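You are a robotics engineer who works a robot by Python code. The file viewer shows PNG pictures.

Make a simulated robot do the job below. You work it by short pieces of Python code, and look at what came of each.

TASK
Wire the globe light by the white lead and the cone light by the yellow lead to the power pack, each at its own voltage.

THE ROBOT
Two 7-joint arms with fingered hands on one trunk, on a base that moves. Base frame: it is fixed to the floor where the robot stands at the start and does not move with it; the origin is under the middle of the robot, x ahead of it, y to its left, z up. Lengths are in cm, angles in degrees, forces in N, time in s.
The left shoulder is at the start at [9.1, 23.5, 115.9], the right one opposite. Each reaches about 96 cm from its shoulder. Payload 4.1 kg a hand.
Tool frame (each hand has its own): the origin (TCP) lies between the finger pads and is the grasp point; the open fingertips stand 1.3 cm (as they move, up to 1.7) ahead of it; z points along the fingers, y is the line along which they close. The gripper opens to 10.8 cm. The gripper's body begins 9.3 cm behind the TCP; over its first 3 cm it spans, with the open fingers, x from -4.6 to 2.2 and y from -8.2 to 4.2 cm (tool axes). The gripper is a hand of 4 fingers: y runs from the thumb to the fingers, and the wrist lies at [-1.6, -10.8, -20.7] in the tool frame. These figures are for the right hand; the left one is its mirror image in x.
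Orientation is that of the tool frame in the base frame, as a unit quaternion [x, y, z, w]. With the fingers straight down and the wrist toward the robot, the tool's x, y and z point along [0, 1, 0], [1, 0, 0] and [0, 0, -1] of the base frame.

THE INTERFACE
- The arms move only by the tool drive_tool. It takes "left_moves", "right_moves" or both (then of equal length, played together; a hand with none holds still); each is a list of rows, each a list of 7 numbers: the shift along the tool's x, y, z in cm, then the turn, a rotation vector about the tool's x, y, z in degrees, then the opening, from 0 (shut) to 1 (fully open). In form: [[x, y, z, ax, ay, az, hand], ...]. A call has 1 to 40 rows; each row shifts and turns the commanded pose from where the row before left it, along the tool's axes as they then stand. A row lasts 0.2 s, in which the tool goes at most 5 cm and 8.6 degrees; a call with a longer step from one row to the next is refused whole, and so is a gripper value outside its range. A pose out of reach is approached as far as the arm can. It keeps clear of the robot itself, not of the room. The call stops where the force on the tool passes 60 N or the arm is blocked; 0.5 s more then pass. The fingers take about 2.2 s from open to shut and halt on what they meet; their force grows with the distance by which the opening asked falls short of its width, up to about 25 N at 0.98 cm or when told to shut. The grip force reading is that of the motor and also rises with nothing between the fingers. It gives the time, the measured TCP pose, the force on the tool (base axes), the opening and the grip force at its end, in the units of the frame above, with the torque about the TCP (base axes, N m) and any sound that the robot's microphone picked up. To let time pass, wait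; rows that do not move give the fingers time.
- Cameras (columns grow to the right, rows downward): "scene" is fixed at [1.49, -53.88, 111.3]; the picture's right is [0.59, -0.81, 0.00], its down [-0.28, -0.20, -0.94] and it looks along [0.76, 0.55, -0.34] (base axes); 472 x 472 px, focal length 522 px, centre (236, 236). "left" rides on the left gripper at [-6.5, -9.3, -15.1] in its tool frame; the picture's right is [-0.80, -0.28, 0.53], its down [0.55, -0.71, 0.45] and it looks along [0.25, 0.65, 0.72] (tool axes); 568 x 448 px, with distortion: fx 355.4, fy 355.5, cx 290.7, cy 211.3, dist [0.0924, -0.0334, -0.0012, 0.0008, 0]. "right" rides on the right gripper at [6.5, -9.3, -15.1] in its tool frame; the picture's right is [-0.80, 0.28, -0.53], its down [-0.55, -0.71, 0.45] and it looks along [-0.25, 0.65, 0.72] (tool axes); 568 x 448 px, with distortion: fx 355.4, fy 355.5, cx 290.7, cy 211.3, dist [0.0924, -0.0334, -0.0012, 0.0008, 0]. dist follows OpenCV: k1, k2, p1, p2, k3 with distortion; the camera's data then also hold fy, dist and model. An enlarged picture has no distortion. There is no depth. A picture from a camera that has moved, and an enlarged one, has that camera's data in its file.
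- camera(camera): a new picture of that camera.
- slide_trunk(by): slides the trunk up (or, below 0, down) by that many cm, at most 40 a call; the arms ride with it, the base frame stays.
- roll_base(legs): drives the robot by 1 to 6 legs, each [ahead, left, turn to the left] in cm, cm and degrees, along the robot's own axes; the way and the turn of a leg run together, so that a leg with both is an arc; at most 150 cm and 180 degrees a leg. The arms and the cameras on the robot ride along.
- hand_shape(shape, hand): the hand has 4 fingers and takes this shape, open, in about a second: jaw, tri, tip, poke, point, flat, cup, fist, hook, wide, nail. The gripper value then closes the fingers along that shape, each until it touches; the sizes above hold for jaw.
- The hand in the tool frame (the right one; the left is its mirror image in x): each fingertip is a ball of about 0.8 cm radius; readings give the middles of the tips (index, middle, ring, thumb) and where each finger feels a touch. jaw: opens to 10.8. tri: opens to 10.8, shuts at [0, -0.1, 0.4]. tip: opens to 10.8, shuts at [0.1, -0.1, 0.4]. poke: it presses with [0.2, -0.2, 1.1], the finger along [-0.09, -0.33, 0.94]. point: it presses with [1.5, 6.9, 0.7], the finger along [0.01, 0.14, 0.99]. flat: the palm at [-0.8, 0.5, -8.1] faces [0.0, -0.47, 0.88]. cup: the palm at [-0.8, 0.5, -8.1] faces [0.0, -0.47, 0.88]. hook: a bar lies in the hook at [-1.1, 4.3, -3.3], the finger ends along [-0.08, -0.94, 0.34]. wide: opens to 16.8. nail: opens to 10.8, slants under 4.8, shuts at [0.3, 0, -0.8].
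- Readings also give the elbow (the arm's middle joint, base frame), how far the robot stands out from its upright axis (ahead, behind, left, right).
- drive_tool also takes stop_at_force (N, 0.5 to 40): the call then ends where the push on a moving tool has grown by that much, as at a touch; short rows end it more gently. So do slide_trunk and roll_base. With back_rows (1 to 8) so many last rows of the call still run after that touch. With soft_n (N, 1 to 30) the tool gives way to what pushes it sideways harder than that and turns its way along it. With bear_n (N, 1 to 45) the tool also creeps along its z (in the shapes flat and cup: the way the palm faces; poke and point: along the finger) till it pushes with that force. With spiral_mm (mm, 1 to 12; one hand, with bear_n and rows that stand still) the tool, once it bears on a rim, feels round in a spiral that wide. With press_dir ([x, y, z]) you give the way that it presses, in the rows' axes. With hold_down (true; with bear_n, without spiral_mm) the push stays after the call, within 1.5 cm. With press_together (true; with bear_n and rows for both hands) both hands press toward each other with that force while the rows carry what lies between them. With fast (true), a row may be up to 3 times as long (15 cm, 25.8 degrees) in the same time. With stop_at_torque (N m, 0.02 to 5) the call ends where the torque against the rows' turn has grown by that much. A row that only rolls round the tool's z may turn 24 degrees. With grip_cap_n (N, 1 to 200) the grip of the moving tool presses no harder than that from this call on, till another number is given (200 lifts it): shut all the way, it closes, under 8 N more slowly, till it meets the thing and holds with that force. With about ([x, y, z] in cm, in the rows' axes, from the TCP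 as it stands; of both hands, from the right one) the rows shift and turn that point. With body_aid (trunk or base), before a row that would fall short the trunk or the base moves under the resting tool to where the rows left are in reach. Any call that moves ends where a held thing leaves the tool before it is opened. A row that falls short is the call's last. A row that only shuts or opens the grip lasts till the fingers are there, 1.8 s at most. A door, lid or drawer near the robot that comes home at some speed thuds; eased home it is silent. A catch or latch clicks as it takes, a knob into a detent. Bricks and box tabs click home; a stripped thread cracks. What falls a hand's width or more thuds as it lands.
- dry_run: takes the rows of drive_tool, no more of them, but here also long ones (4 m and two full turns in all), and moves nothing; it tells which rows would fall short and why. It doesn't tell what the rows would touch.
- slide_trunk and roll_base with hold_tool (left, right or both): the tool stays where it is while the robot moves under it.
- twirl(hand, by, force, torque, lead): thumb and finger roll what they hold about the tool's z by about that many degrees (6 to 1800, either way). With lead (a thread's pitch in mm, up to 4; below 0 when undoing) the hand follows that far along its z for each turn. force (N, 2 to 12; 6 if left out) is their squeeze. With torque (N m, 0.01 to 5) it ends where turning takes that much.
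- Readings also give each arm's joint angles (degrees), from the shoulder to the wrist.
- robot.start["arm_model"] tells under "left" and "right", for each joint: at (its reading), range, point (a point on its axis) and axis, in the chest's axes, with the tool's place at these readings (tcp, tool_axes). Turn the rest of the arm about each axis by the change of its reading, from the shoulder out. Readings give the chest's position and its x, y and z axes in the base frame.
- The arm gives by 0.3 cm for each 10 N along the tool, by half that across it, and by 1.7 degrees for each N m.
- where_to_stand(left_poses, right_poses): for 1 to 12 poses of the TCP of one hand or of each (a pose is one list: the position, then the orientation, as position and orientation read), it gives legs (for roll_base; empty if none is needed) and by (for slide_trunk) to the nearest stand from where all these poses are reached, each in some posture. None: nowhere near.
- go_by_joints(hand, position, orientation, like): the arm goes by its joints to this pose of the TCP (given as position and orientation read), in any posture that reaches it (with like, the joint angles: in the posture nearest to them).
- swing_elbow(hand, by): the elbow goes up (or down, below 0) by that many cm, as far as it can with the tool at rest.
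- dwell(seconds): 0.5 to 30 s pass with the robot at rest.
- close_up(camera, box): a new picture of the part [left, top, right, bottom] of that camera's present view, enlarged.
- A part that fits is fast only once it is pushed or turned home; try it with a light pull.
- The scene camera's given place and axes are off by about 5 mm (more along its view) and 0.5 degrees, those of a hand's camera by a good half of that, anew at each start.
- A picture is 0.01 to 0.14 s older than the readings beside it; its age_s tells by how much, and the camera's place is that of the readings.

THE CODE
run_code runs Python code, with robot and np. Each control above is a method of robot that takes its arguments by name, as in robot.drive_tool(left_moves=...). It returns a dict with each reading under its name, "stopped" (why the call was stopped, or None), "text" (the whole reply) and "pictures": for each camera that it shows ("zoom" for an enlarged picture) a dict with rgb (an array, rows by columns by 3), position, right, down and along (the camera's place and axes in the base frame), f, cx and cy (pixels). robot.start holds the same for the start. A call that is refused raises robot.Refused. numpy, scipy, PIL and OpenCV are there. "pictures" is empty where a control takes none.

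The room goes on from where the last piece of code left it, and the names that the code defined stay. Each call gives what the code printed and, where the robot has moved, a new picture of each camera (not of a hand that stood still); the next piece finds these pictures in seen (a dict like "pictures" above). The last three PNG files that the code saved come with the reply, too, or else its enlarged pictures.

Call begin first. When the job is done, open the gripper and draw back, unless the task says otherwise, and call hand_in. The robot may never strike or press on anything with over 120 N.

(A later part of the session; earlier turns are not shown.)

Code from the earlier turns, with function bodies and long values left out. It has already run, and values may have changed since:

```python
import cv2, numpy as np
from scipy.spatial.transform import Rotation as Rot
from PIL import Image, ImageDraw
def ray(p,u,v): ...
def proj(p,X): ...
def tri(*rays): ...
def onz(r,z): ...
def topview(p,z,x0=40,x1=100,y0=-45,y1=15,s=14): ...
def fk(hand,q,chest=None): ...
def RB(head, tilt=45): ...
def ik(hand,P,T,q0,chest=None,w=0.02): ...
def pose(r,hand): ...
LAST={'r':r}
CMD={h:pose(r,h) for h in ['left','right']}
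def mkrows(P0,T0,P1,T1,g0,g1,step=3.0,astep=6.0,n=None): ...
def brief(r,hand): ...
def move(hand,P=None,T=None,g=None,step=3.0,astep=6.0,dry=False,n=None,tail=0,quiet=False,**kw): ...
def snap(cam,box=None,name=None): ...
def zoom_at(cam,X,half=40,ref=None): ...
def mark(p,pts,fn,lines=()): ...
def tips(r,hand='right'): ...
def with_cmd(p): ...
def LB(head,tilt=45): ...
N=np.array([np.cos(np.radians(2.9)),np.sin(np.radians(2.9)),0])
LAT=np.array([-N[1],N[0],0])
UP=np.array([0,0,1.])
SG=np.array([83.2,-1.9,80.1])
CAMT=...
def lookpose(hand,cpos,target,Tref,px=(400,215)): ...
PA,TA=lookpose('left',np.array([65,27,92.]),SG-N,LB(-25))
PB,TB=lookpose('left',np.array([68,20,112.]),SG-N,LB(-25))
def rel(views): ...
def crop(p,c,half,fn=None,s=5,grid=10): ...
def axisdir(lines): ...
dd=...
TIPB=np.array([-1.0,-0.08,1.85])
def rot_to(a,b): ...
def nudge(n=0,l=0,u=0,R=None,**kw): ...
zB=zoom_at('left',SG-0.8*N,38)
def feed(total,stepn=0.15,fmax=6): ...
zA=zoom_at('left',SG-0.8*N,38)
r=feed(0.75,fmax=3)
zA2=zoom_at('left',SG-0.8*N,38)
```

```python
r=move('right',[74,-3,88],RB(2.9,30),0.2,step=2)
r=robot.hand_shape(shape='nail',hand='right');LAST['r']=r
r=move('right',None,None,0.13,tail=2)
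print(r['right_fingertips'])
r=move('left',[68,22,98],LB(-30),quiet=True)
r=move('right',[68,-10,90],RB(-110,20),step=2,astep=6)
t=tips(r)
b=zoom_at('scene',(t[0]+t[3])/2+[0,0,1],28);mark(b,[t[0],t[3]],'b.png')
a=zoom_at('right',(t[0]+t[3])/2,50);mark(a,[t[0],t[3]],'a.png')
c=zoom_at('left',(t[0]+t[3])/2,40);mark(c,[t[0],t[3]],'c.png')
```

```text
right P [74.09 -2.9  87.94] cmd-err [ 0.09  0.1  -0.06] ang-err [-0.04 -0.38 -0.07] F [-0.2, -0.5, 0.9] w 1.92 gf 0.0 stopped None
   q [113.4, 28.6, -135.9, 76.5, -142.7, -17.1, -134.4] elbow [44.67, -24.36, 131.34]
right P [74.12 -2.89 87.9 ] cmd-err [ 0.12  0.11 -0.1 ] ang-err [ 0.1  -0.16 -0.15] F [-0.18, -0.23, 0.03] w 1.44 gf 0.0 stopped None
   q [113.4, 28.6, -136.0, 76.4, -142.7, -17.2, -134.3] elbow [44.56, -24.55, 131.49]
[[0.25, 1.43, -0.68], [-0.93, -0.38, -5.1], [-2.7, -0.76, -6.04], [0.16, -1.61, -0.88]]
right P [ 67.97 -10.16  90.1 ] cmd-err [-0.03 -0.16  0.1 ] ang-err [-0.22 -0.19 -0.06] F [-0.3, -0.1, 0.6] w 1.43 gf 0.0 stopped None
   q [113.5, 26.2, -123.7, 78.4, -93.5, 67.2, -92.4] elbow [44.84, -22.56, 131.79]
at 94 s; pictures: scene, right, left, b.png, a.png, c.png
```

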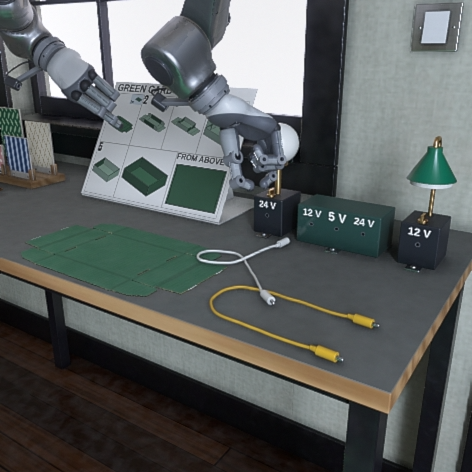

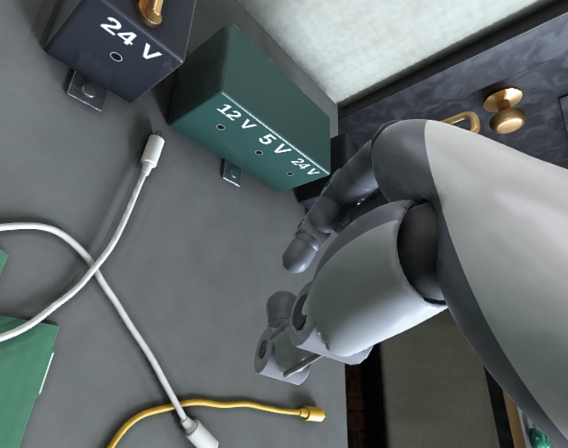

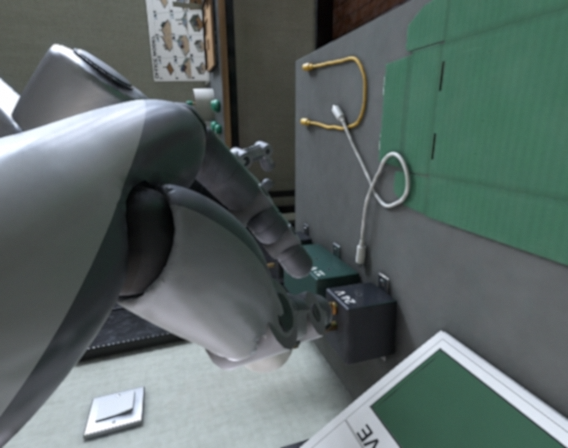

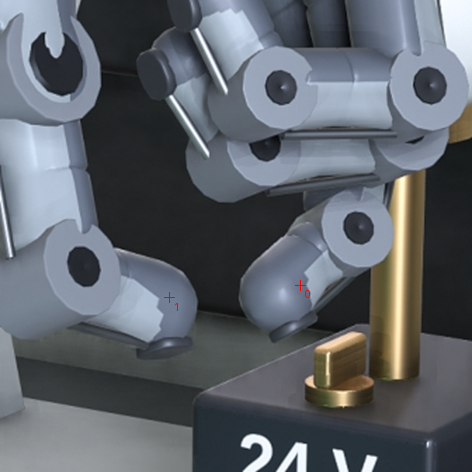

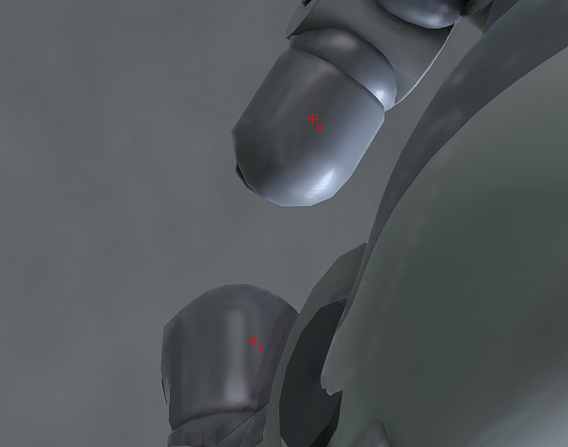

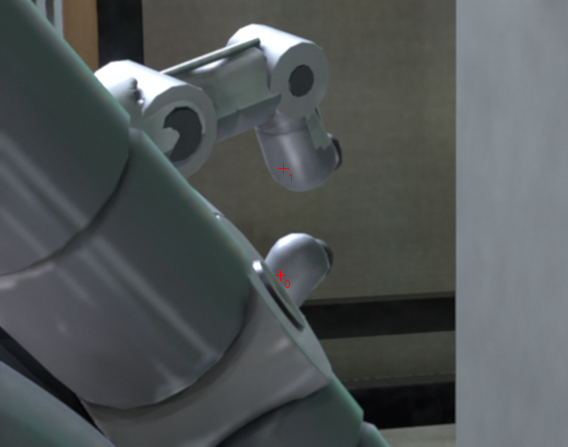

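```python
r=robot.hand_shape(shape='tip',hand='right');LAST['r']=r
r=move('right',None,None,0.25,quiet=True)
p=snap('right');topview(with_cmd(p),76.5,x0=48,x1=90,y0=-36,y1=10,s=18).save('t1.png')
a=zoom_at('right',[78,-8.5,76.6],40,ref=p)
b=zoom_at('scene',[78,-8.5,76.6],30)
mark(a,[[78,-8.5,76.65]],'a.png');mark(b,[[78,-8.5,76.65]],'b.png')
```

```text
at 98 s; pictures: scene, right, t1.png, a.png, b.png
```

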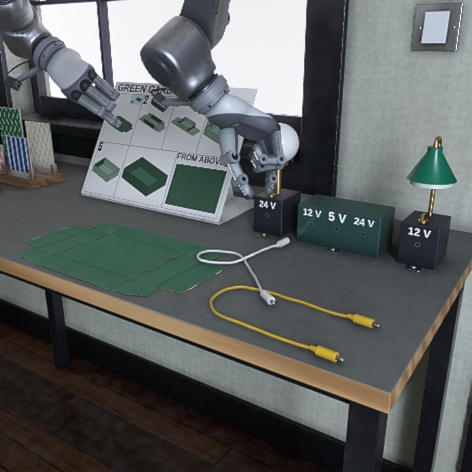

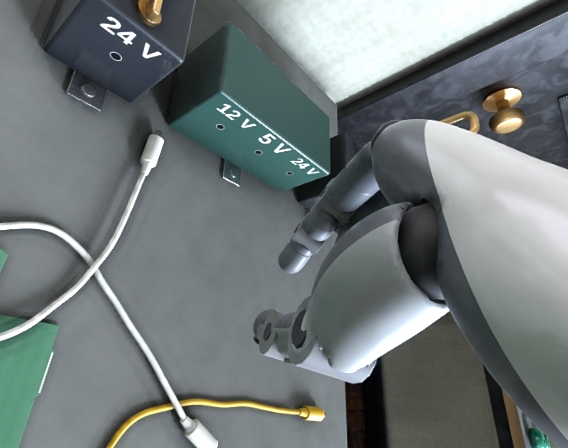

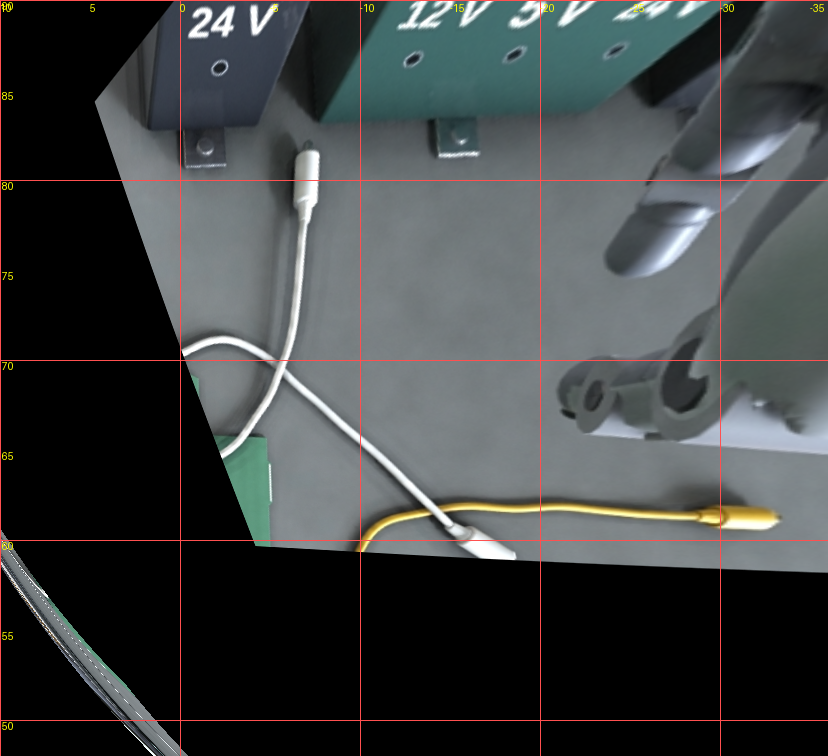

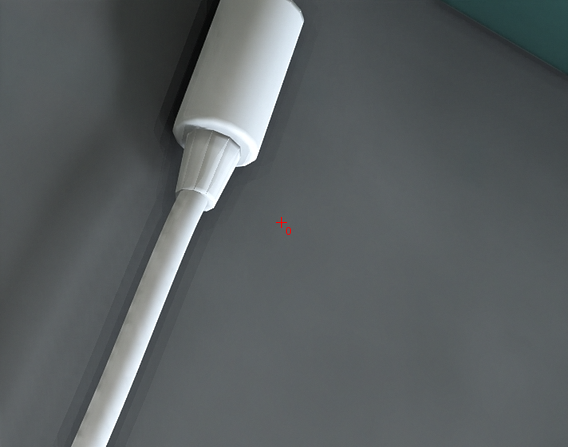

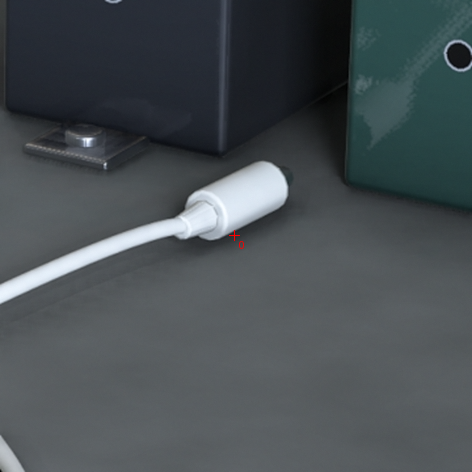

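```python
def with_cmd(p):
    h=p['cam']
    if h=='scene': return p
    Pc,Tc=p['cmd'][h];c=CAMT[h];q=dict(p)
    q['position']=Pc+Tc@c['pos']
    for k in ['right','down','along']: q[k]=Tc@c[k]
    return q
print(onz(ray(with_cmd(a),215,144),76.65),onz(ray(with_cmd(a),264,14),76.65),onz(ray(b,207+21,214-7),76.65),onz(ray(b,268+21,186-7),76.65))
def fvec(h): return np.array([np.cos(np.radians(h)),np.sin(np.radians(h)),0])
r=move('right',[72,-8,86],RB(-40),step=2,quiet=True)
r=move('right',[79.7,-7.1,80],RB(-1),0.25,step=1.5,stop_at_force=4)
a=zoom_at('right',[80,-7.1,77.8],60);crop(a,(230,220),130,'a.png',3,20)
b=zoom_at('scene',[80,-7.1,78],30)
```

```text
[78.78 -7.12 76.65] [81.24 -7.28 76.65] [79.49 -7.41 76.65] [81.96 -7.61 76.65]
right P [79.92 -7.12 79.99] cmd-err [ 0.22 -0.02 -0.01] ang-err [-0.35 -0.17 -0.26] F [-0.8, -0.4, 0.4] w 2.84 gf 0.1 stopped None
   q [91.2, 36.4, -112.8, 73.6, -164.9, 1.3, -143.4] elbow [46.36, -32.6, 119.29]
at 105 s; pictures: scene, right, a.png
```

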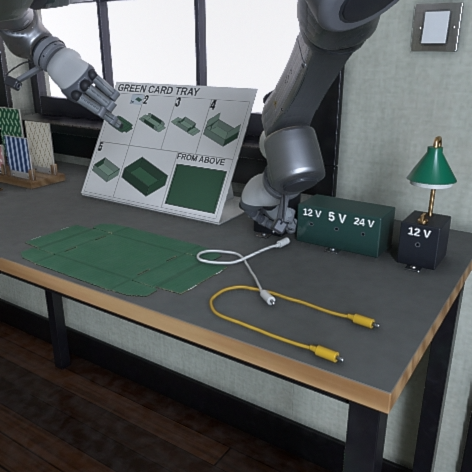

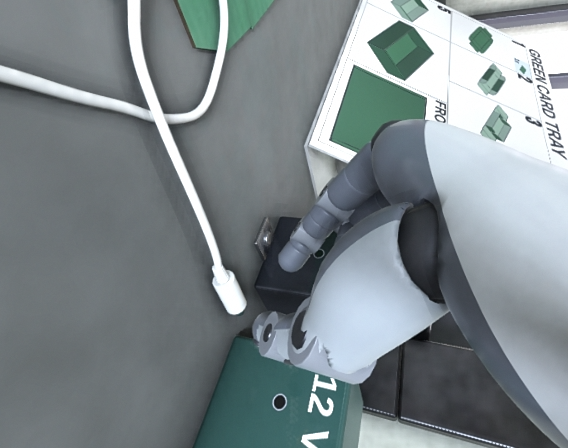

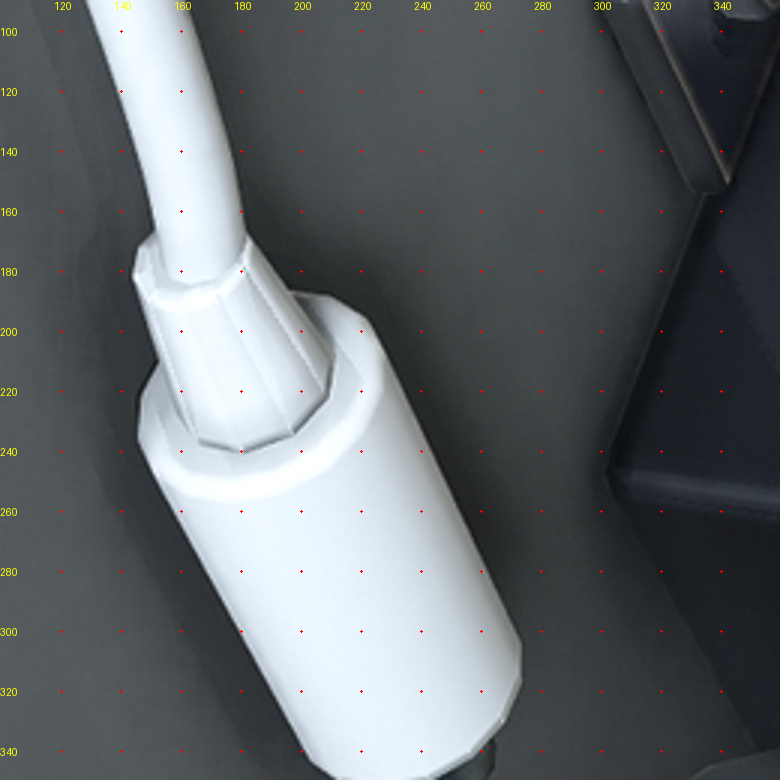

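```python
def plug_on_table(p,rear,front,z=76.65):
    A=onz(ray(with_cmd(p),*rear),z);B=onz(ray(with_cmd(p),*front),z)
    h=np.degrees(np.arctan2(*(B-A)[1::-1]));print('rear',A,'front',B,'len',np.linalg.norm(B-A),'heading',h)
    return (A+B)/2,h
def touch_down(fz=1.5,n=10,dz=0.15):
    for i in range(n):
        P=CMD['right'][0]+[0,0,-dz]
        r=move('right',P,None,None,tail=3,quiet=True)
        F=r.get('right_mean force',r['right_force'])
        print(P,F,r.get('right_touch'))
        if F[2]>fz: break
    return r
c,h=plug_on_table(a,(186,220),(237,322))
```

```text
rear [79.29 -7.6  76.65] front [81.9  -7.74 76.65] len 2.6145712801034064 heading -3.084404632607459
at 105 s; pictures: none, as the robot has not moved
```

```python
P=c-0.46*fvec(h);P[2]=77.6
r=move('right',[P[0],P[1],79],RB(h),0.23,step=1,quiet=True)
r=move('right',P,RB(h),0.23,step=0.6,stop_at_force=3)
r=touch_down()
PL,TL=lookpose('left',np.array([60,20,92.]),c,LB(-25));print(PL)
r=move('left',PL,TL,quiet=True)
zl=zoom_at('left',c+[0,0,0.5],38)
a=zoom_at('right',c,60)
```

```text
right P [80.   -7.78 77.44] cmd-err [-0.13 -0.13 -0.16] ang-err [-0.35 -0.17  0.33] F [0.4, 0.2, 0.0] w 2.58 gf 0.0 stopped None
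   q [87.9, 35.3, -111.4, 70.6, -165.0, 1.7, -144.9] elbow [46.13, -32.81, 117.15]
[80.13 -7.65 77.45] [-0.03, 0.24, -0.26] None
[80.13 -7.65 77.3 ] [-0.13, -0.48, 0.1] None
[80.13 -7.65 77.15] [-0.04, -0.03, 0.13] None
[80.13 -7.65 77.  ] [-0.21, -0.3, 2.81] [[0.26, 2.26, 1.27], None, None, None]
[73.06  6.49 90.12]
at 112 s; pictures: scene, right, left, 156_zoom.png, 158_zoom.png
```

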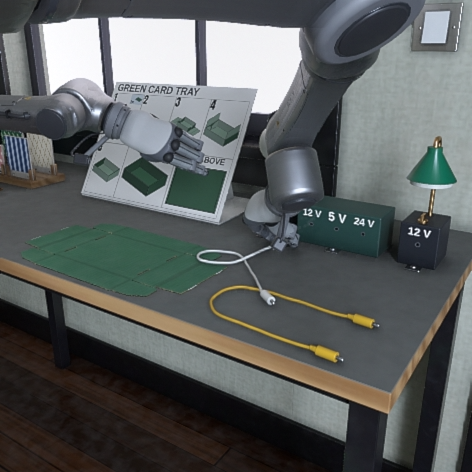

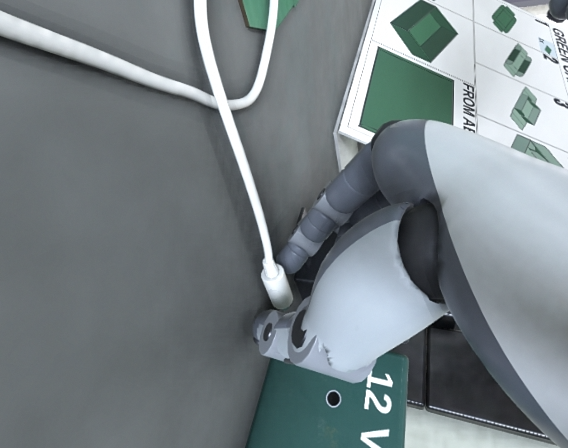

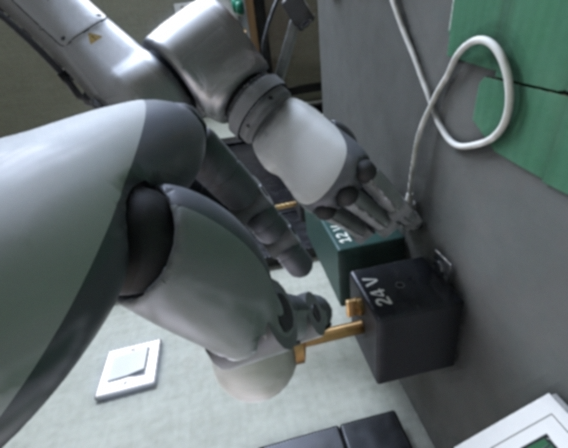

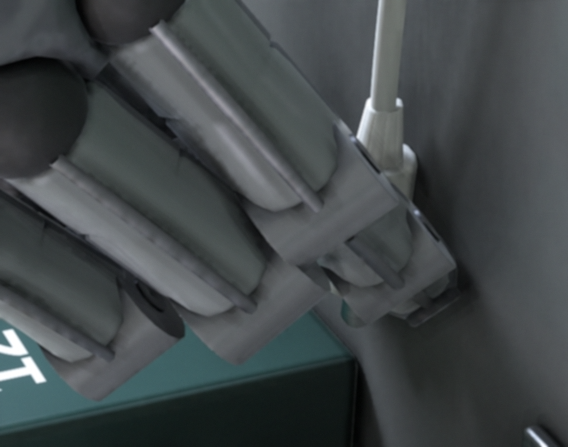

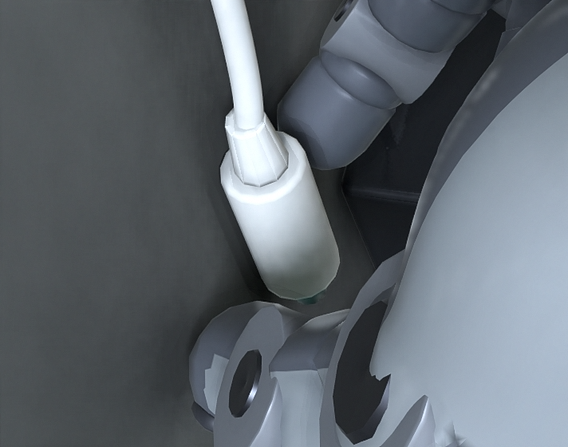

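```python
r=move('left',[66,20,96],LB(-30),quiet=True)
r=move('right',CMD['right'][0]+[0,0.06,0.03],None,None,tail=1,quiet=True)
r=move('right',None,None,0.0,tail=4,grip_cap_n=5)
print(r['right_fingertips'],r.get('right_touch'))
r=move('right',CMD['right'][0]+[-0.5,0,2.5],None,None,step=0.6,tail=2)
print(r['right_fingertips'],r.get('right_touch'))
def hand_zoom():
    return snap('right',[222,240,336,330])
a=hand_zoom()
```

```text
right P [80.09 -7.51 77.28] cmd-err [-0.04  0.08  0.25] ang-err [-0.08 -0.33 -0.05] F [0.04, 0.97, 4.63] w 0.7 gf 4.9 stopped None
   q [86.7, 35.0, -110.3, 70.1, -165.0, 2.3, -145.8] elbow [46.38, -32.93, 116.3]
[[0.1, 1.24, 0.44], [-0.92, -0.45, -5.45], [-2.71, -0.83, -6.37], [0.1, -1.15, 0.31]] [[0.28, 1.13, 0.97], None, None, [0.08, -0.48, 0.34]]
right P [79.6  -7.66 79.53] cmd-err [-0.03 -0.07  0.  ] ang-err [-0.28 -0.17 -0.13] F [0.02, -0.09, -0.06] w 0.63 gf 3.0 stopped None
   q [90.0, 36.7, -112.1, 73.8, -163.2, 3.4, -145.1] elbow [46.29, -33.3, 118.8]
[[0.1, 1.24, 0.44], [-1.05, -0.42, -5.84], [-2.64, -0.55, -6.64], [-0.03, -1.17, 0.29]] [[0.15, 0.58, 0.61], None, None, [0.14, -0.63, 0.38]]
at 119 s; pictures: scene, right, left, 164_zoom.png
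```

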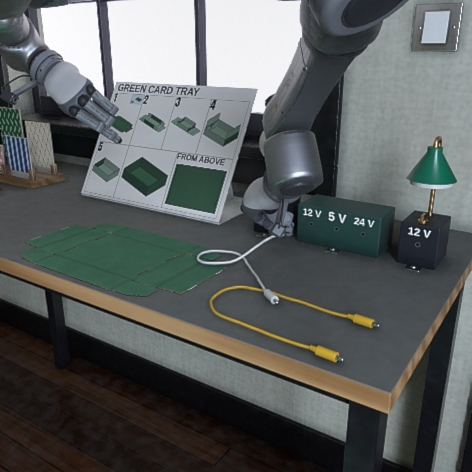

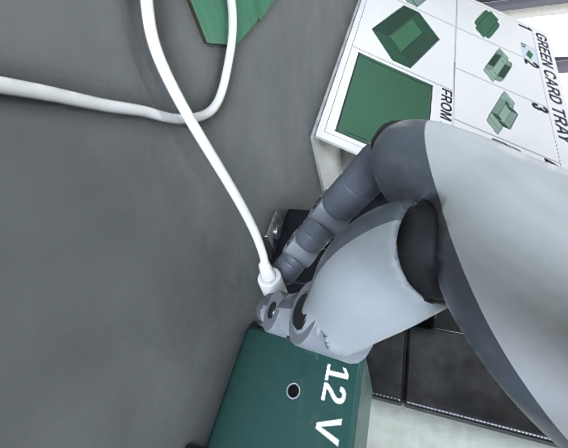

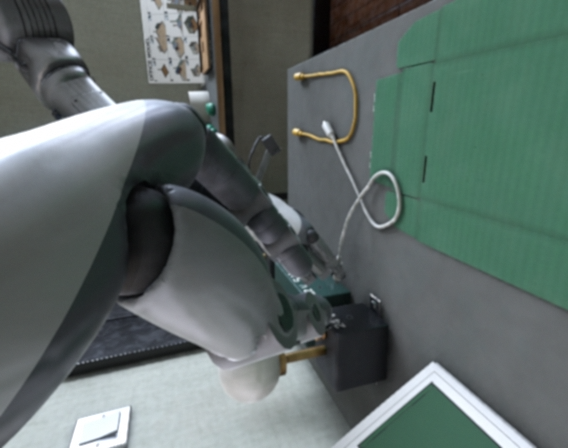

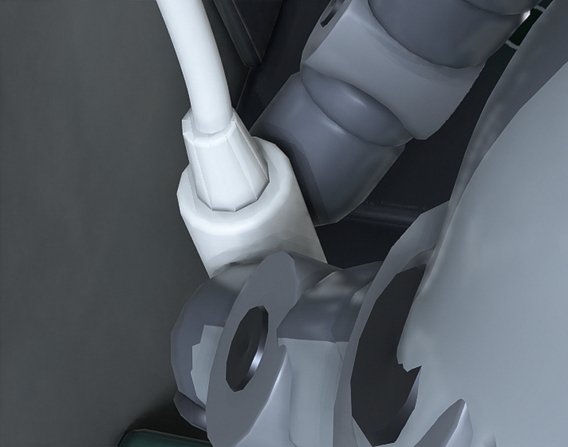

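```python
r=move('right',None,None,0.0,tail=2,grip_cap_n=7)
r=move('right',[74,-12,84],RB(-35),step=1.2,astep=4,quiet=True)
r=move('right',[66,-20,84],RB(-75),step=1.2,astep=4,quiet=True)
r=move('right',[61.6,-24,80],RB(-90),step=1.2,astep=4)
print(r['right_fingertips'],r.get('right_touch'))
a=hand_zoom()
a2=zoom_at('right',[61.6,-23,77.5],80)
b=zoom_at('scene',[61.6,-24,78],30)
```

```text
right P [79.59 -7.66 79.52] cmd-err [-0.04 -0.07 -0.01] ang-err [-0.28 -0.17 -0.13] F [0.24, 0.08, -0.01] w 0.69 gf 3.1 stopped None
   q [90.0, 36.7, -112.1, 73.8, -163.2, 3.4, -145.1] elbow [46.29, -33.3, 118.8]
right P [ 61.2  -24.02  80.02] cmd-err [-0.4  -0.02  0.02] ang-err [-0.08 -0.   -0.  ] F [0.1, -0.3, -0.3] w 0.66 gf 4.1 stopped None
   q [84.2, 40.9, -101.3, 100.3, -140.2, 94.8, -108.5] elbow [45.08, -36.54, 116.29]
[[0.02, 1.3, 0.43], [-0.92, -0.36, -5.78], [-2.64, -0.55, -6.64], [0.14, -1.19, 0.24]] [[0.13, 0.62, 0.62], None, None, [0.25, -0.5, 0.42]]
at 129 s; pictures: scene, right, 170_zoom.png, 172_zoom.png, 174_zoom.png
```

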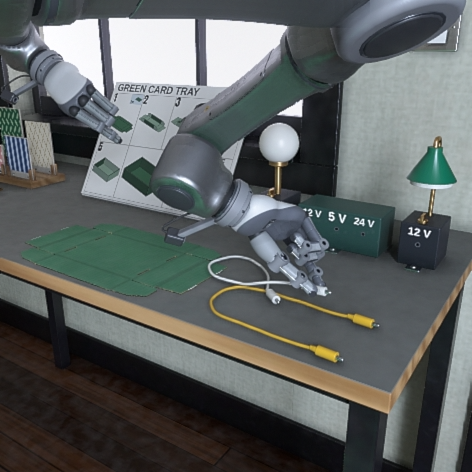

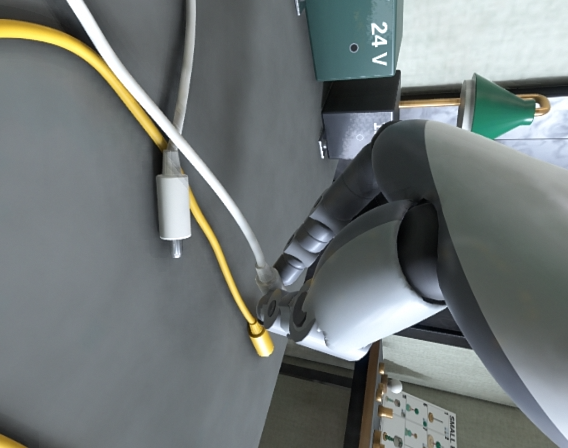

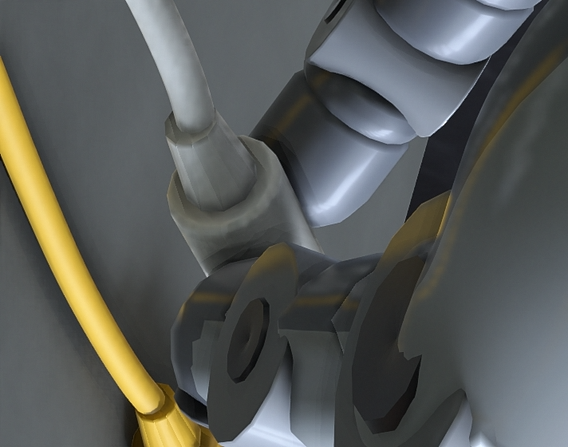

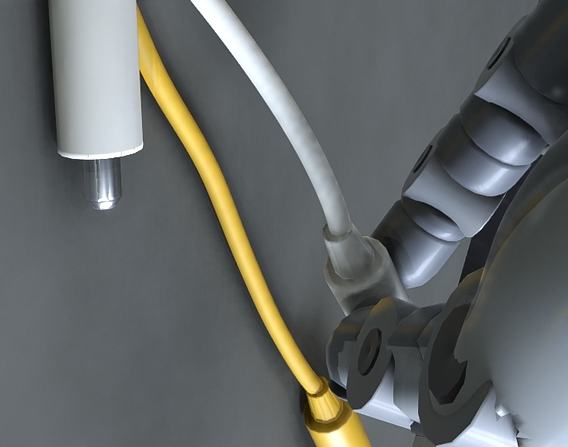

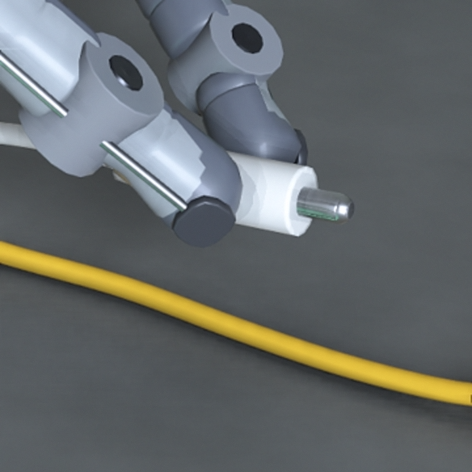

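```python
for u in [(165,95),(196,147),(235,245),(275,325)]: print(u,onz(ray(with_cmd(a2),*u),76.25))
print('plug rear',onz(ray(with_cmd(a),222,186),79.35))
for u in [(100,278),(200,316),(300,353),(400,382)]: print(u,onz(ray(b,u[0]+21,u[1]-7),76.25))
print('front',onz(ray(b,302+21,202-7),79.55))
r=move('right',[61.6,-24,78.2],None,step=0.6)
a2=zoom_at('right',[61.6,-23,77],60)
b=zoom_at('scene',[61.6,-24,77.5],30)
```

```text
(165, 95) [ 62.02 -19.85  76.25]
(196, 147) [ 62.1  -21.29  76.25]
(235, 245) [ 61.81 -23.91  76.25]
(275, 325) [ 61.74 -26.74  76.25]
plug rear [ 61.1  -22.86  79.35]
(100, 278) [ 62.23 -21.45  76.25]
(200, 316) [ 61.99 -23.66  76.25]
(300, 353) [ 61.79 -25.77  76.25]
(400, 382) [ 61.86 -27.68  76.25]
front [ 61.12 -25.93  79.55]
right P [ 61.46 -24.06  78.06] cmd-err [-0.14 -0.06 -0.14] ang-err [-0.3  -0.07  0.03] F [0.2, 0.1, -0.9] w 0.82 gf 3.1 stopped None
   q [82.9, 40.0, -101.8, 98.9, -141.2, 94.1, -108.0] elbow [45.48, -36.35, 114.7]
at 131 s; pictures: scene, right, 178_zoom.png, 180_zoom.png
```

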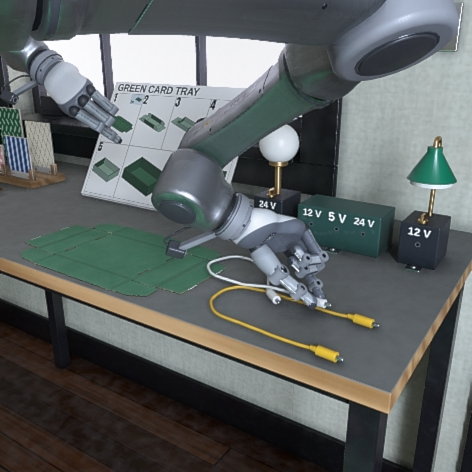

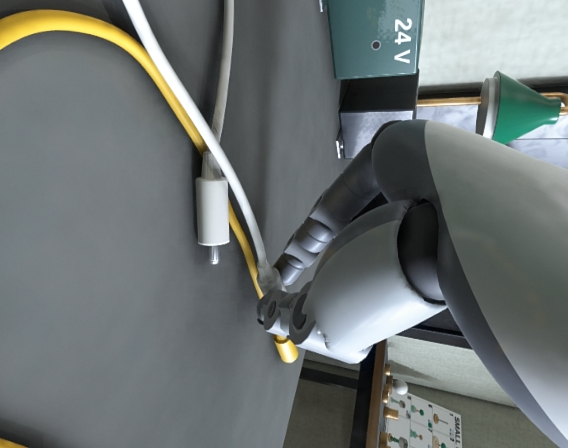

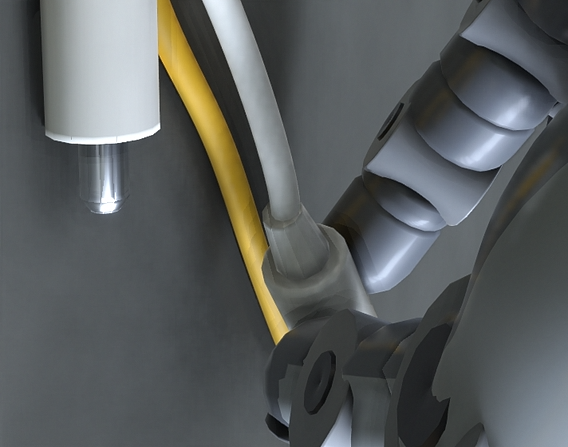

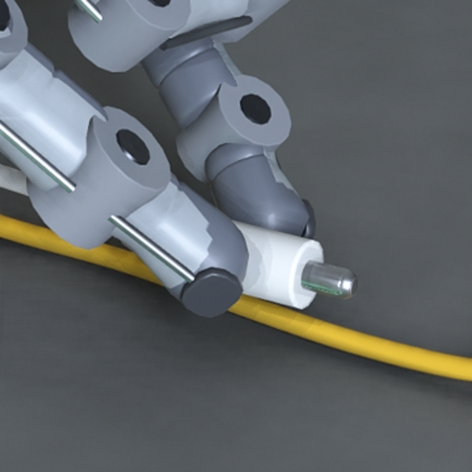

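```python
r=move('right',[61.95,-24,78.2],RB(-94),step=0.6,quiet=True)
PL,TL=lookpose('left',np.array([66,32,86.]),[61.9,-24,77.5],LB(-45));print(PL,PL+TL@np.array([1.6,-10.8,-20.7]))
move('left',PL,TL,dry=True)
```

```text
[68.01 13.41 88.65] [69.03 36.02 94.6 ]
every row is in reach
left fingertips at the last pose, as now bent (base frame): [[67.0, 12.5, 88.7], [66.6, 17.9, 91.2], [67.5, 18.5, 93.0], [69.2, 14.2, 87.9]]
at 131 s; pictures: scene, right
```

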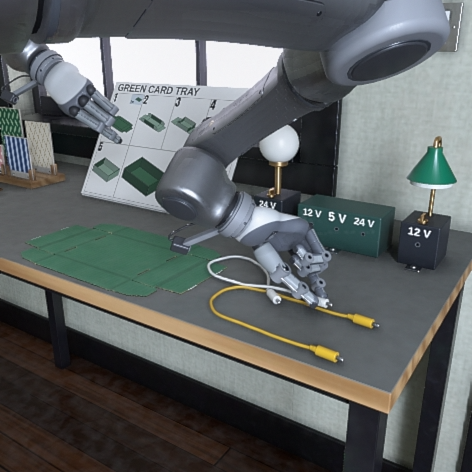

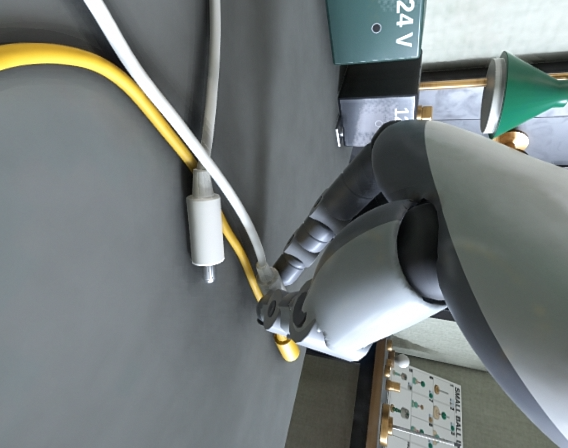

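```python
r=move('left',PL,TL,stop_at_force=6)
zl=zoom_at('left',[61.9,-24,77.5],38)
b=zoom_at('scene',[61.6,-24,77.5],30)
```

```text
left P [67.82 13.2  88.44] cmd-err [-0.19 -0.21 -0.21] ang-err [ 0.14 -0.43 -0.03] F [0.2, 0.3, 0.4] w 1.15 gf 0.1 stopped None
   q [47.6, 44.9, -35.3, 71.8, 142.0, -76.6, -141.3] elbow [35.83, 45.43, 99.47]
at 136 s; pictures: scene, left, 187_zoom.png, 189_zoom.png
```

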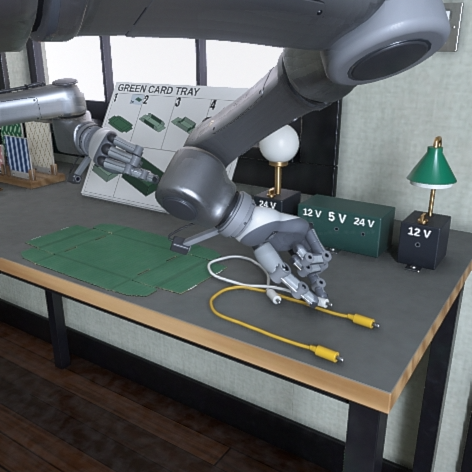

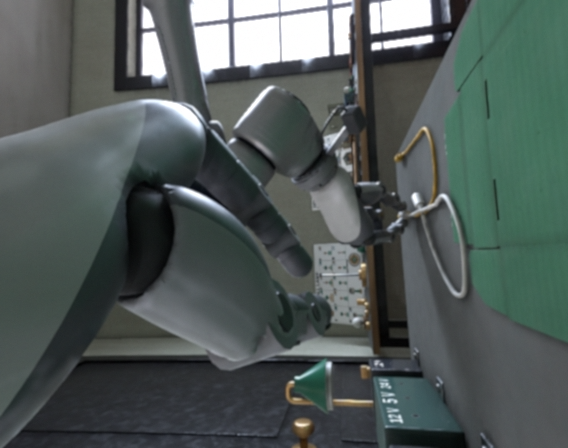

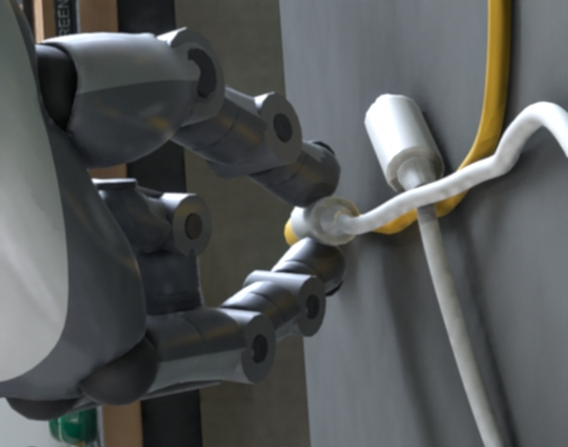

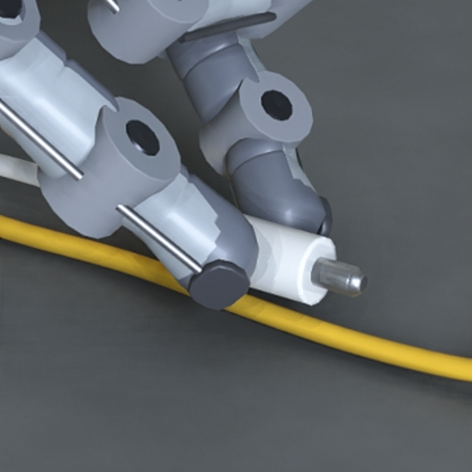

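```python
def ony(r,y):
    o,d=r;return o+d*(y-o[1])/d[1]
print('thumb',ony(ray(zl,308,173),-24.3),'index',ony(ray(zl,315,265),-24.3),'rear',ony(ray(zl,333,221),-22.9))
for u in [(385,226),(400,224),(372,225),(440,208)]:
    print(u,[ony(ray(zl,*u),y) for y in (-22,-19,-16)])
print('Y1',ony(ray(zl,295,232),-31.5))
crop(zl,(350,220),80,'a.png',5)
```

```text
thumb [ 60.54 -24.3   76.82] index [ 62.95 -24.3   76.79] rear [ 61.93 -22.9   76.51]
(385, 226) [array([ 62.17, -22.  ,  75.42]), array([ 62.38, -19.  ,  76.  ]), array([ 62.59, -16.  ,  76.58])]
(400, 224) [array([ 62.14, -22.  ,  75.06]), array([ 62.35, -19.  ,  75.66]), array([ 62.56, -16.  ,  76.26])]
(372, 225) [array([ 62.13, -22.  ,  75.73]), array([ 62.34, -19.  ,  76.29]), array([ 62.56, -16.  ,  76.85])]
(440, 208) [array([ 61.78, -22.  ,  74.09]), array([ 62.01, -19.  ,  74.74]), array([ 62.24, -16.  ,  75.39])]
Y1 [ 61.58 -31.5   76.15]
at 136 s; pictures: a.png
```

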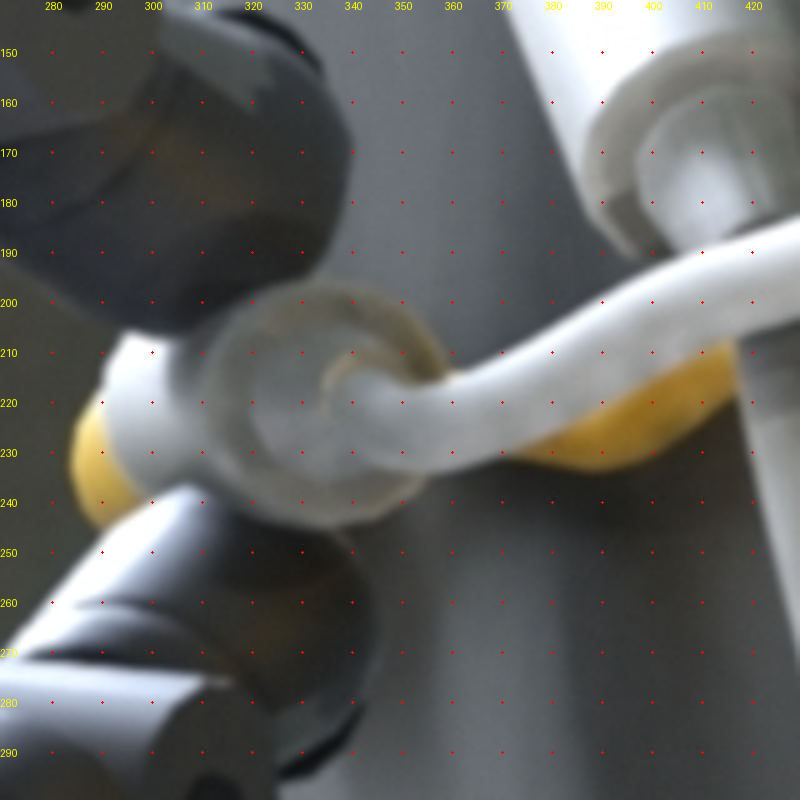

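```python
r=move('right',[62.12,-24,77.9],None,step=0.6,quiet=True)
r=move('right',None,None,0.0,tail=1,grip_cap_n=2)
ims=[]
for z in [77.7,77.5,77.3,77.15]:
    r=move('right',[62.12,-24,z],None,tail=3,quiet=True)
    F=r.get('right_mean force',r['right_force']);print(z,F,r['right_gripper_width'],r['right_gripper_force'],r.get('right_touch'))
    zl=zoom_at('left',[61.9,-24,77.5],38);ims.append(crop(zl,(340,220),80,None,3,20))
    if F[2]>8 or r['stopped']: break
def strip(ims,fn,cols=2):
    w,h=ims[0].size;rows=(len(ims)+cols-1)//cols
    S=Image.new('RGB',(w*min(cols,len(ims)),h*rows))
    for i,m in enumerate(ims): S.paste(m,((i%cols)*w,(i//cols)*h))
    S.save(fn)
strip(ims,'a.png')
b=zoom_at('scene',[61.6,-24,77.5],30);Image.fromarray(b['rgb']).save('b.png')
a=hand_zoom();Image.fromarray(a['rgb']).save('c.png')
```

```text
right P [ 62.24 -24.16  77.84] cmd-err [ 0.12 -0.16 -0.06] ang-err [-0.18  0.1   0.19] F [0.02, 0.15, -0.17] w 0.6 gf 2.2 stopped None
   q [82.2, 38.5, -100.9, 94.6, -139.4, 94.9, -107.9] elbow [45.53, -35.5, 114.11]
77.7 [-0.17, -0.48, 0.54] 0.66 2.6 [[0.21, 0.61, 0.55], None, None, [0.15, -0.54, 0.53]]
77.5 [0.65, -0.57, 2.13] 0.66 2.1 [[0.17, 0.62, 0.62], None, None, [0.19, -0.63, 0.54]]
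77.3 [0.7, -0.25, 1.62] 0.67 2.3 [[0.01, 0.7, 0.55], None, None, [0.07, -0.44, 0.46]]
77.15 [0.31, -0.23, 2.8] 0.66 2.0 [[0.18, 1.07, 0.95], None, None, [0.1, -0.51, 0.36]]
at 142 s; pictures: scene, right, a.png, b.png, c.png
```

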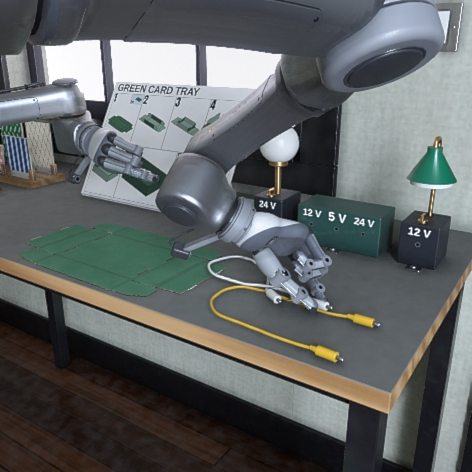

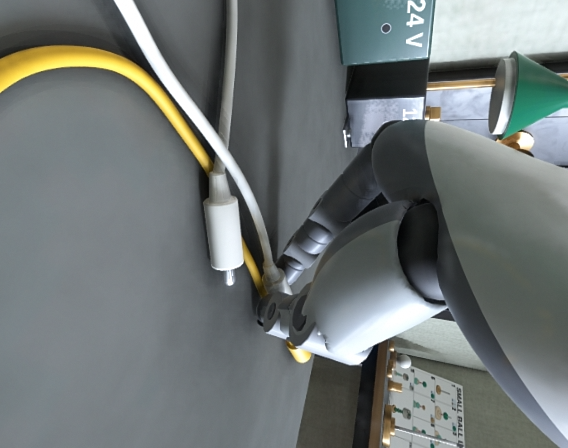

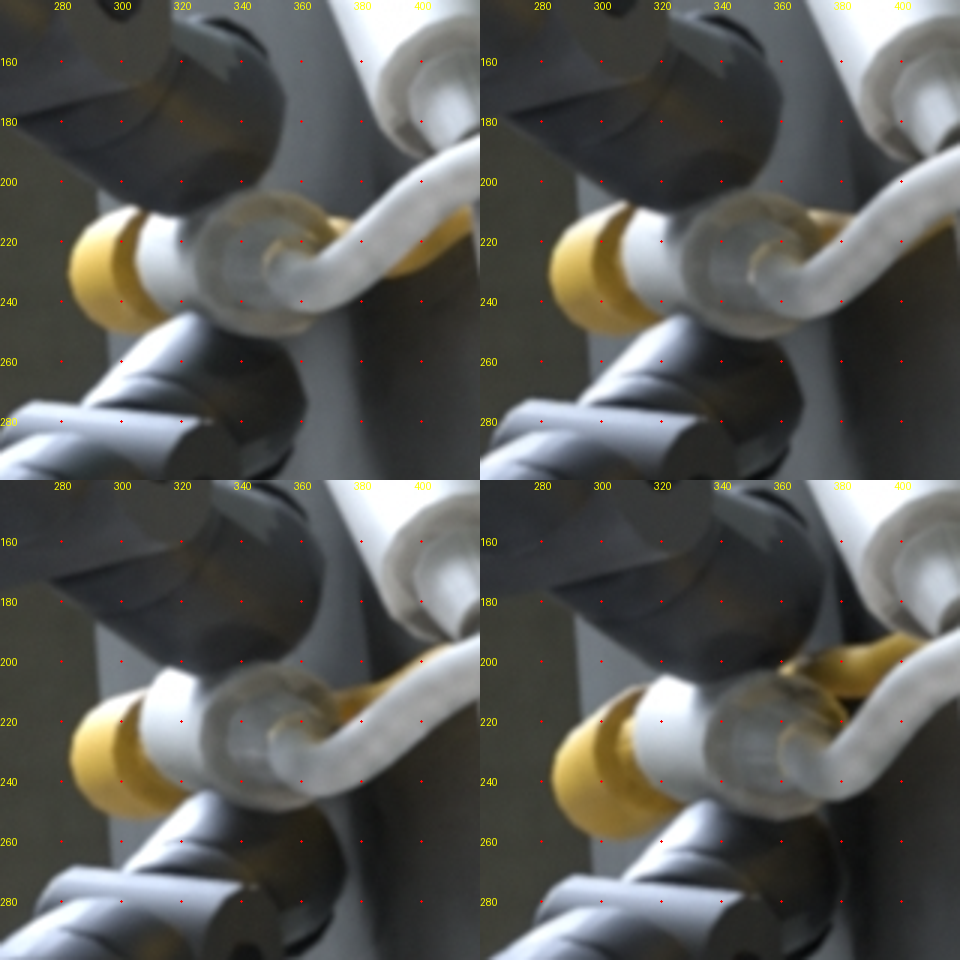

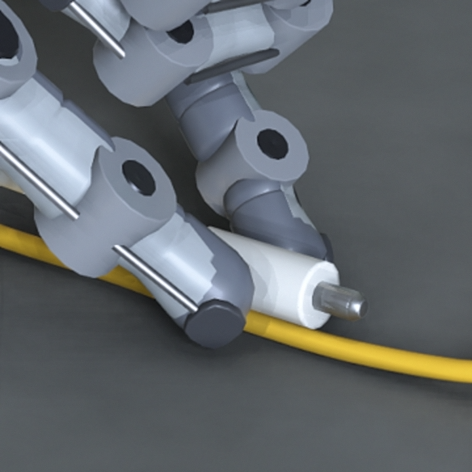

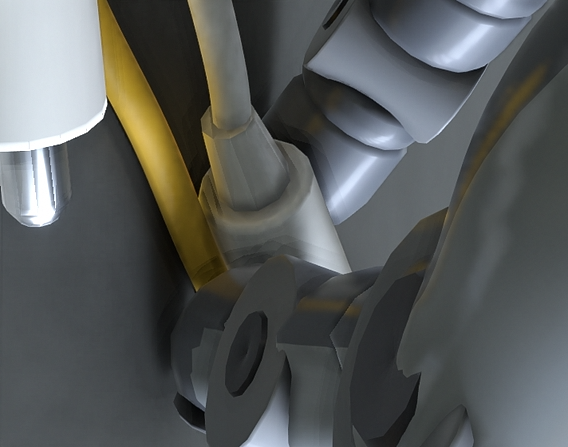

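```python
r=move('right',None,None,0.0,tail=5,grip_cap_n=25)
print(r['right_fingertips'],r.get('right_touch'))
zl=zoom_at('left',[61.9,-24,77.5],38);ims=[crop(zl,(340,220),80,None,3,20)]
r=move('right',[62.12,-24,79],None,step=0.5,tail=3)
print(r['right_fingertips'],r.get('right_touch'))
zl=zoom_at('left',[61.9,-24,79],38);ims.append(crop(zl,(340,220),80,None,3,20))
strip(ims,'a.png')
b=zoom_at('scene',[61.6,-24,78.5],30);Image.fromarray(b['rgb']).save('b.png')
a=hand_zoom();Image.fromarray(a['rgb']).save('c.png')
```

```text
right P [ 62.03 -23.93  77.09] cmd-err [-0.09  0.07 -0.06] ang-err [-0.37 -0.08  0.18] F [0.36, -0.17, 2.97] w 0.48 gf 24.8 stopped None
   q [81.7, 37.9, -101.1, 94.1, -139.8, 94.8, -107.5] elbow [45.63, -35.06, 113.82]
[[0.07, 1.17, 0.5], [-0.91, -0.25, -6.27], [-2.74, -0.36, -7.15], [0.09, -0.99, 0.32]] [[0.12, 0.74, 0.6], None, None, [0.18, -0.55, 0.38]]
right P [ 61.92 -24.11  79.07] cmd-err [-0.2  -0.11  0.07] ang-err [-0.29 -0.01  0.15] F [-0.01, 0.01, -0.26] w 0.5 gf 11.2 stopped None
   q [83.5, 39.3, -100.7, 95.9, -138.4, 95.5, -108.1] elbow [45.6, -35.7, 115.43]
[[0.21, 1.05, 0.51], [-0.91, -0.25, -6.27], [-2.74, -0.36, -7.15], [0.12, -1.09, 0.33]] [[0.13, 0.75, 0.49], None, None, [0.21, -0.57, 0.43]]
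at 146 s; pictures: scene, right, a.png, b.png, c.png
```

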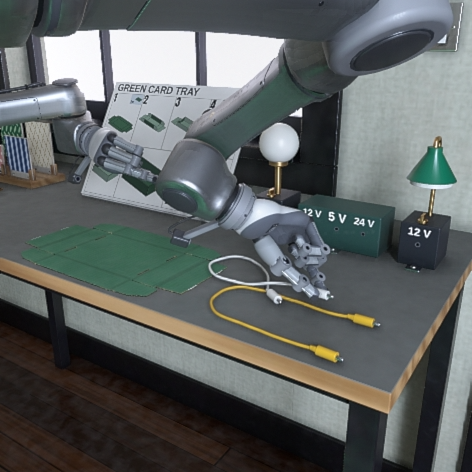

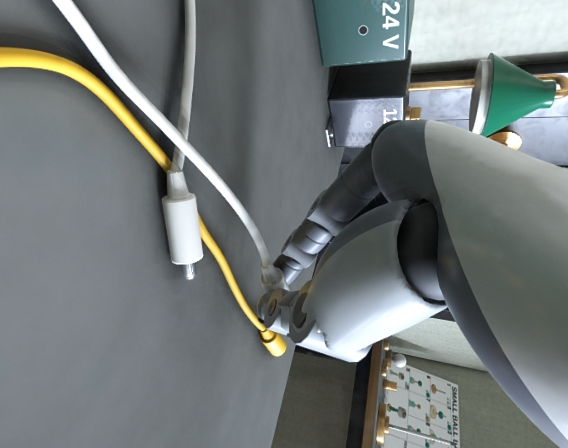

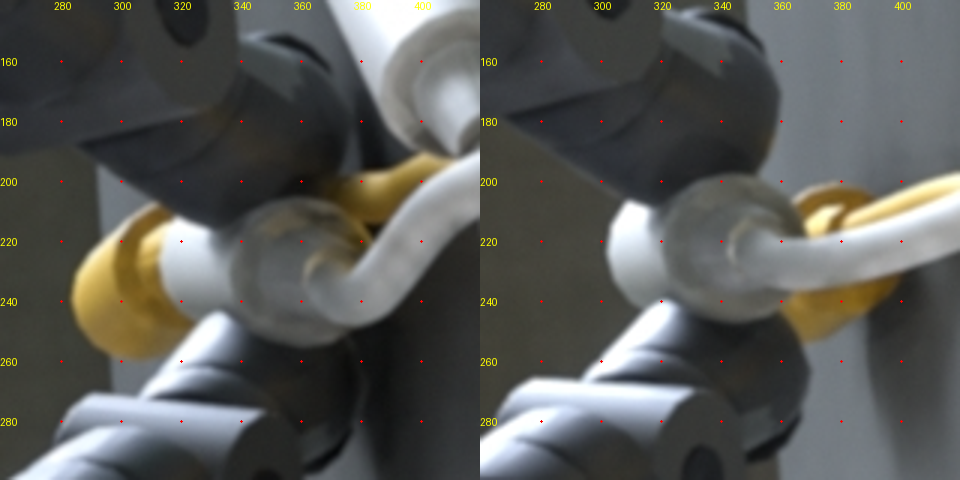

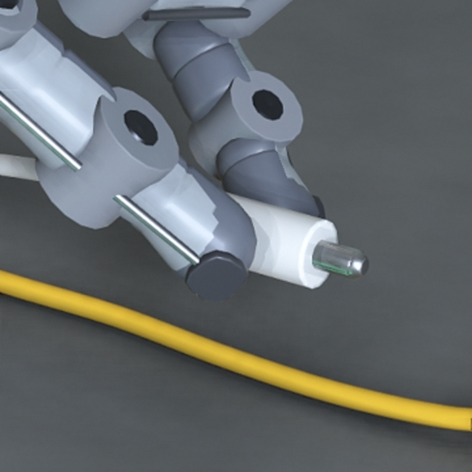

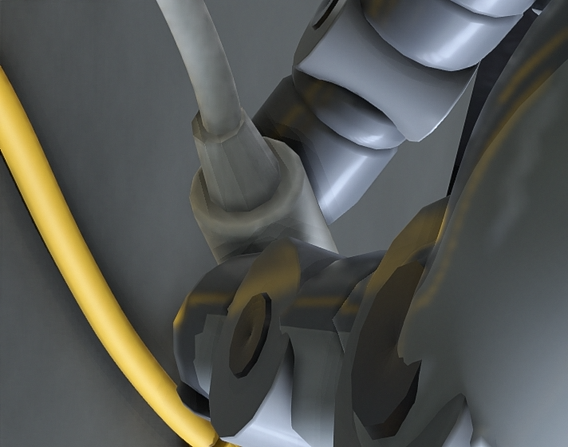

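```python
r=move('left',[66,22,97],LB(-30),quiet=True)
r=move('right',[66,-20,85],RB(-80),step=1.5,astep=4,quiet=True)
r=move('right',[73,-9,86],RB(-40),step=1.5,astep=4,quiet=True)
r=move('right',[77,-2.5,82],RB(3),step=1.5,astep=4,quiet=True)
r=move('right',[79.6,-1.65,80.75],RB(3),step=1,tail=2,stop_at_force=3)
print(r['right_fingertips'],r.get('right_touch'))
zr=hand_zoom()
def two_views(S,PA,TA,PB,TB,first='B',back=1.2):
    out={}
    for k in (['B','A'] if first=='B' else ['A','B']):
        P,T=(PA,TA) if k=='A' else (PB,TB)
        if np.linalg.norm(CMD['left'][0]-P)>0.01: move('left',P,T,quiet=True,tail=2)
        out[k]=zoom_at('left',S-back*N,38)
    return out['A'],out['B']
zA,zB=two_views(SG,PA,TA,PB,TB)
crop(zA,(335,210),120,'a.png',3);crop(zB,(335,210),120,'b.png',3);crop(zr,(260,200),100,'c.png',4)
```

```text
right P [79.56 -1.55 80.57] cmd-err [-0.04  0.1  -0.18] ang-err [-0.06  0.08 -0.17] F [0.3, -0.37, -0.09] w 0.55 gf 10.9 stopped None
   q [93.3, 30.3, -115.2, 67.9, -155.2, -3.3, -150.6] elbow [47.01, -28.75, 119.5]
[[0.23, 1.0, 0.52], [-0.91, -0.25, -6.27], [-2.74, -0.36, -7.15], [0.08, -1.22, 0.3]] [[0.18, 0.63, 0.5], None, None, [0.19, -0.61, 0.37]]
at 163 s; pictures: scene, right, left, a.png, b.png, c.png
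```

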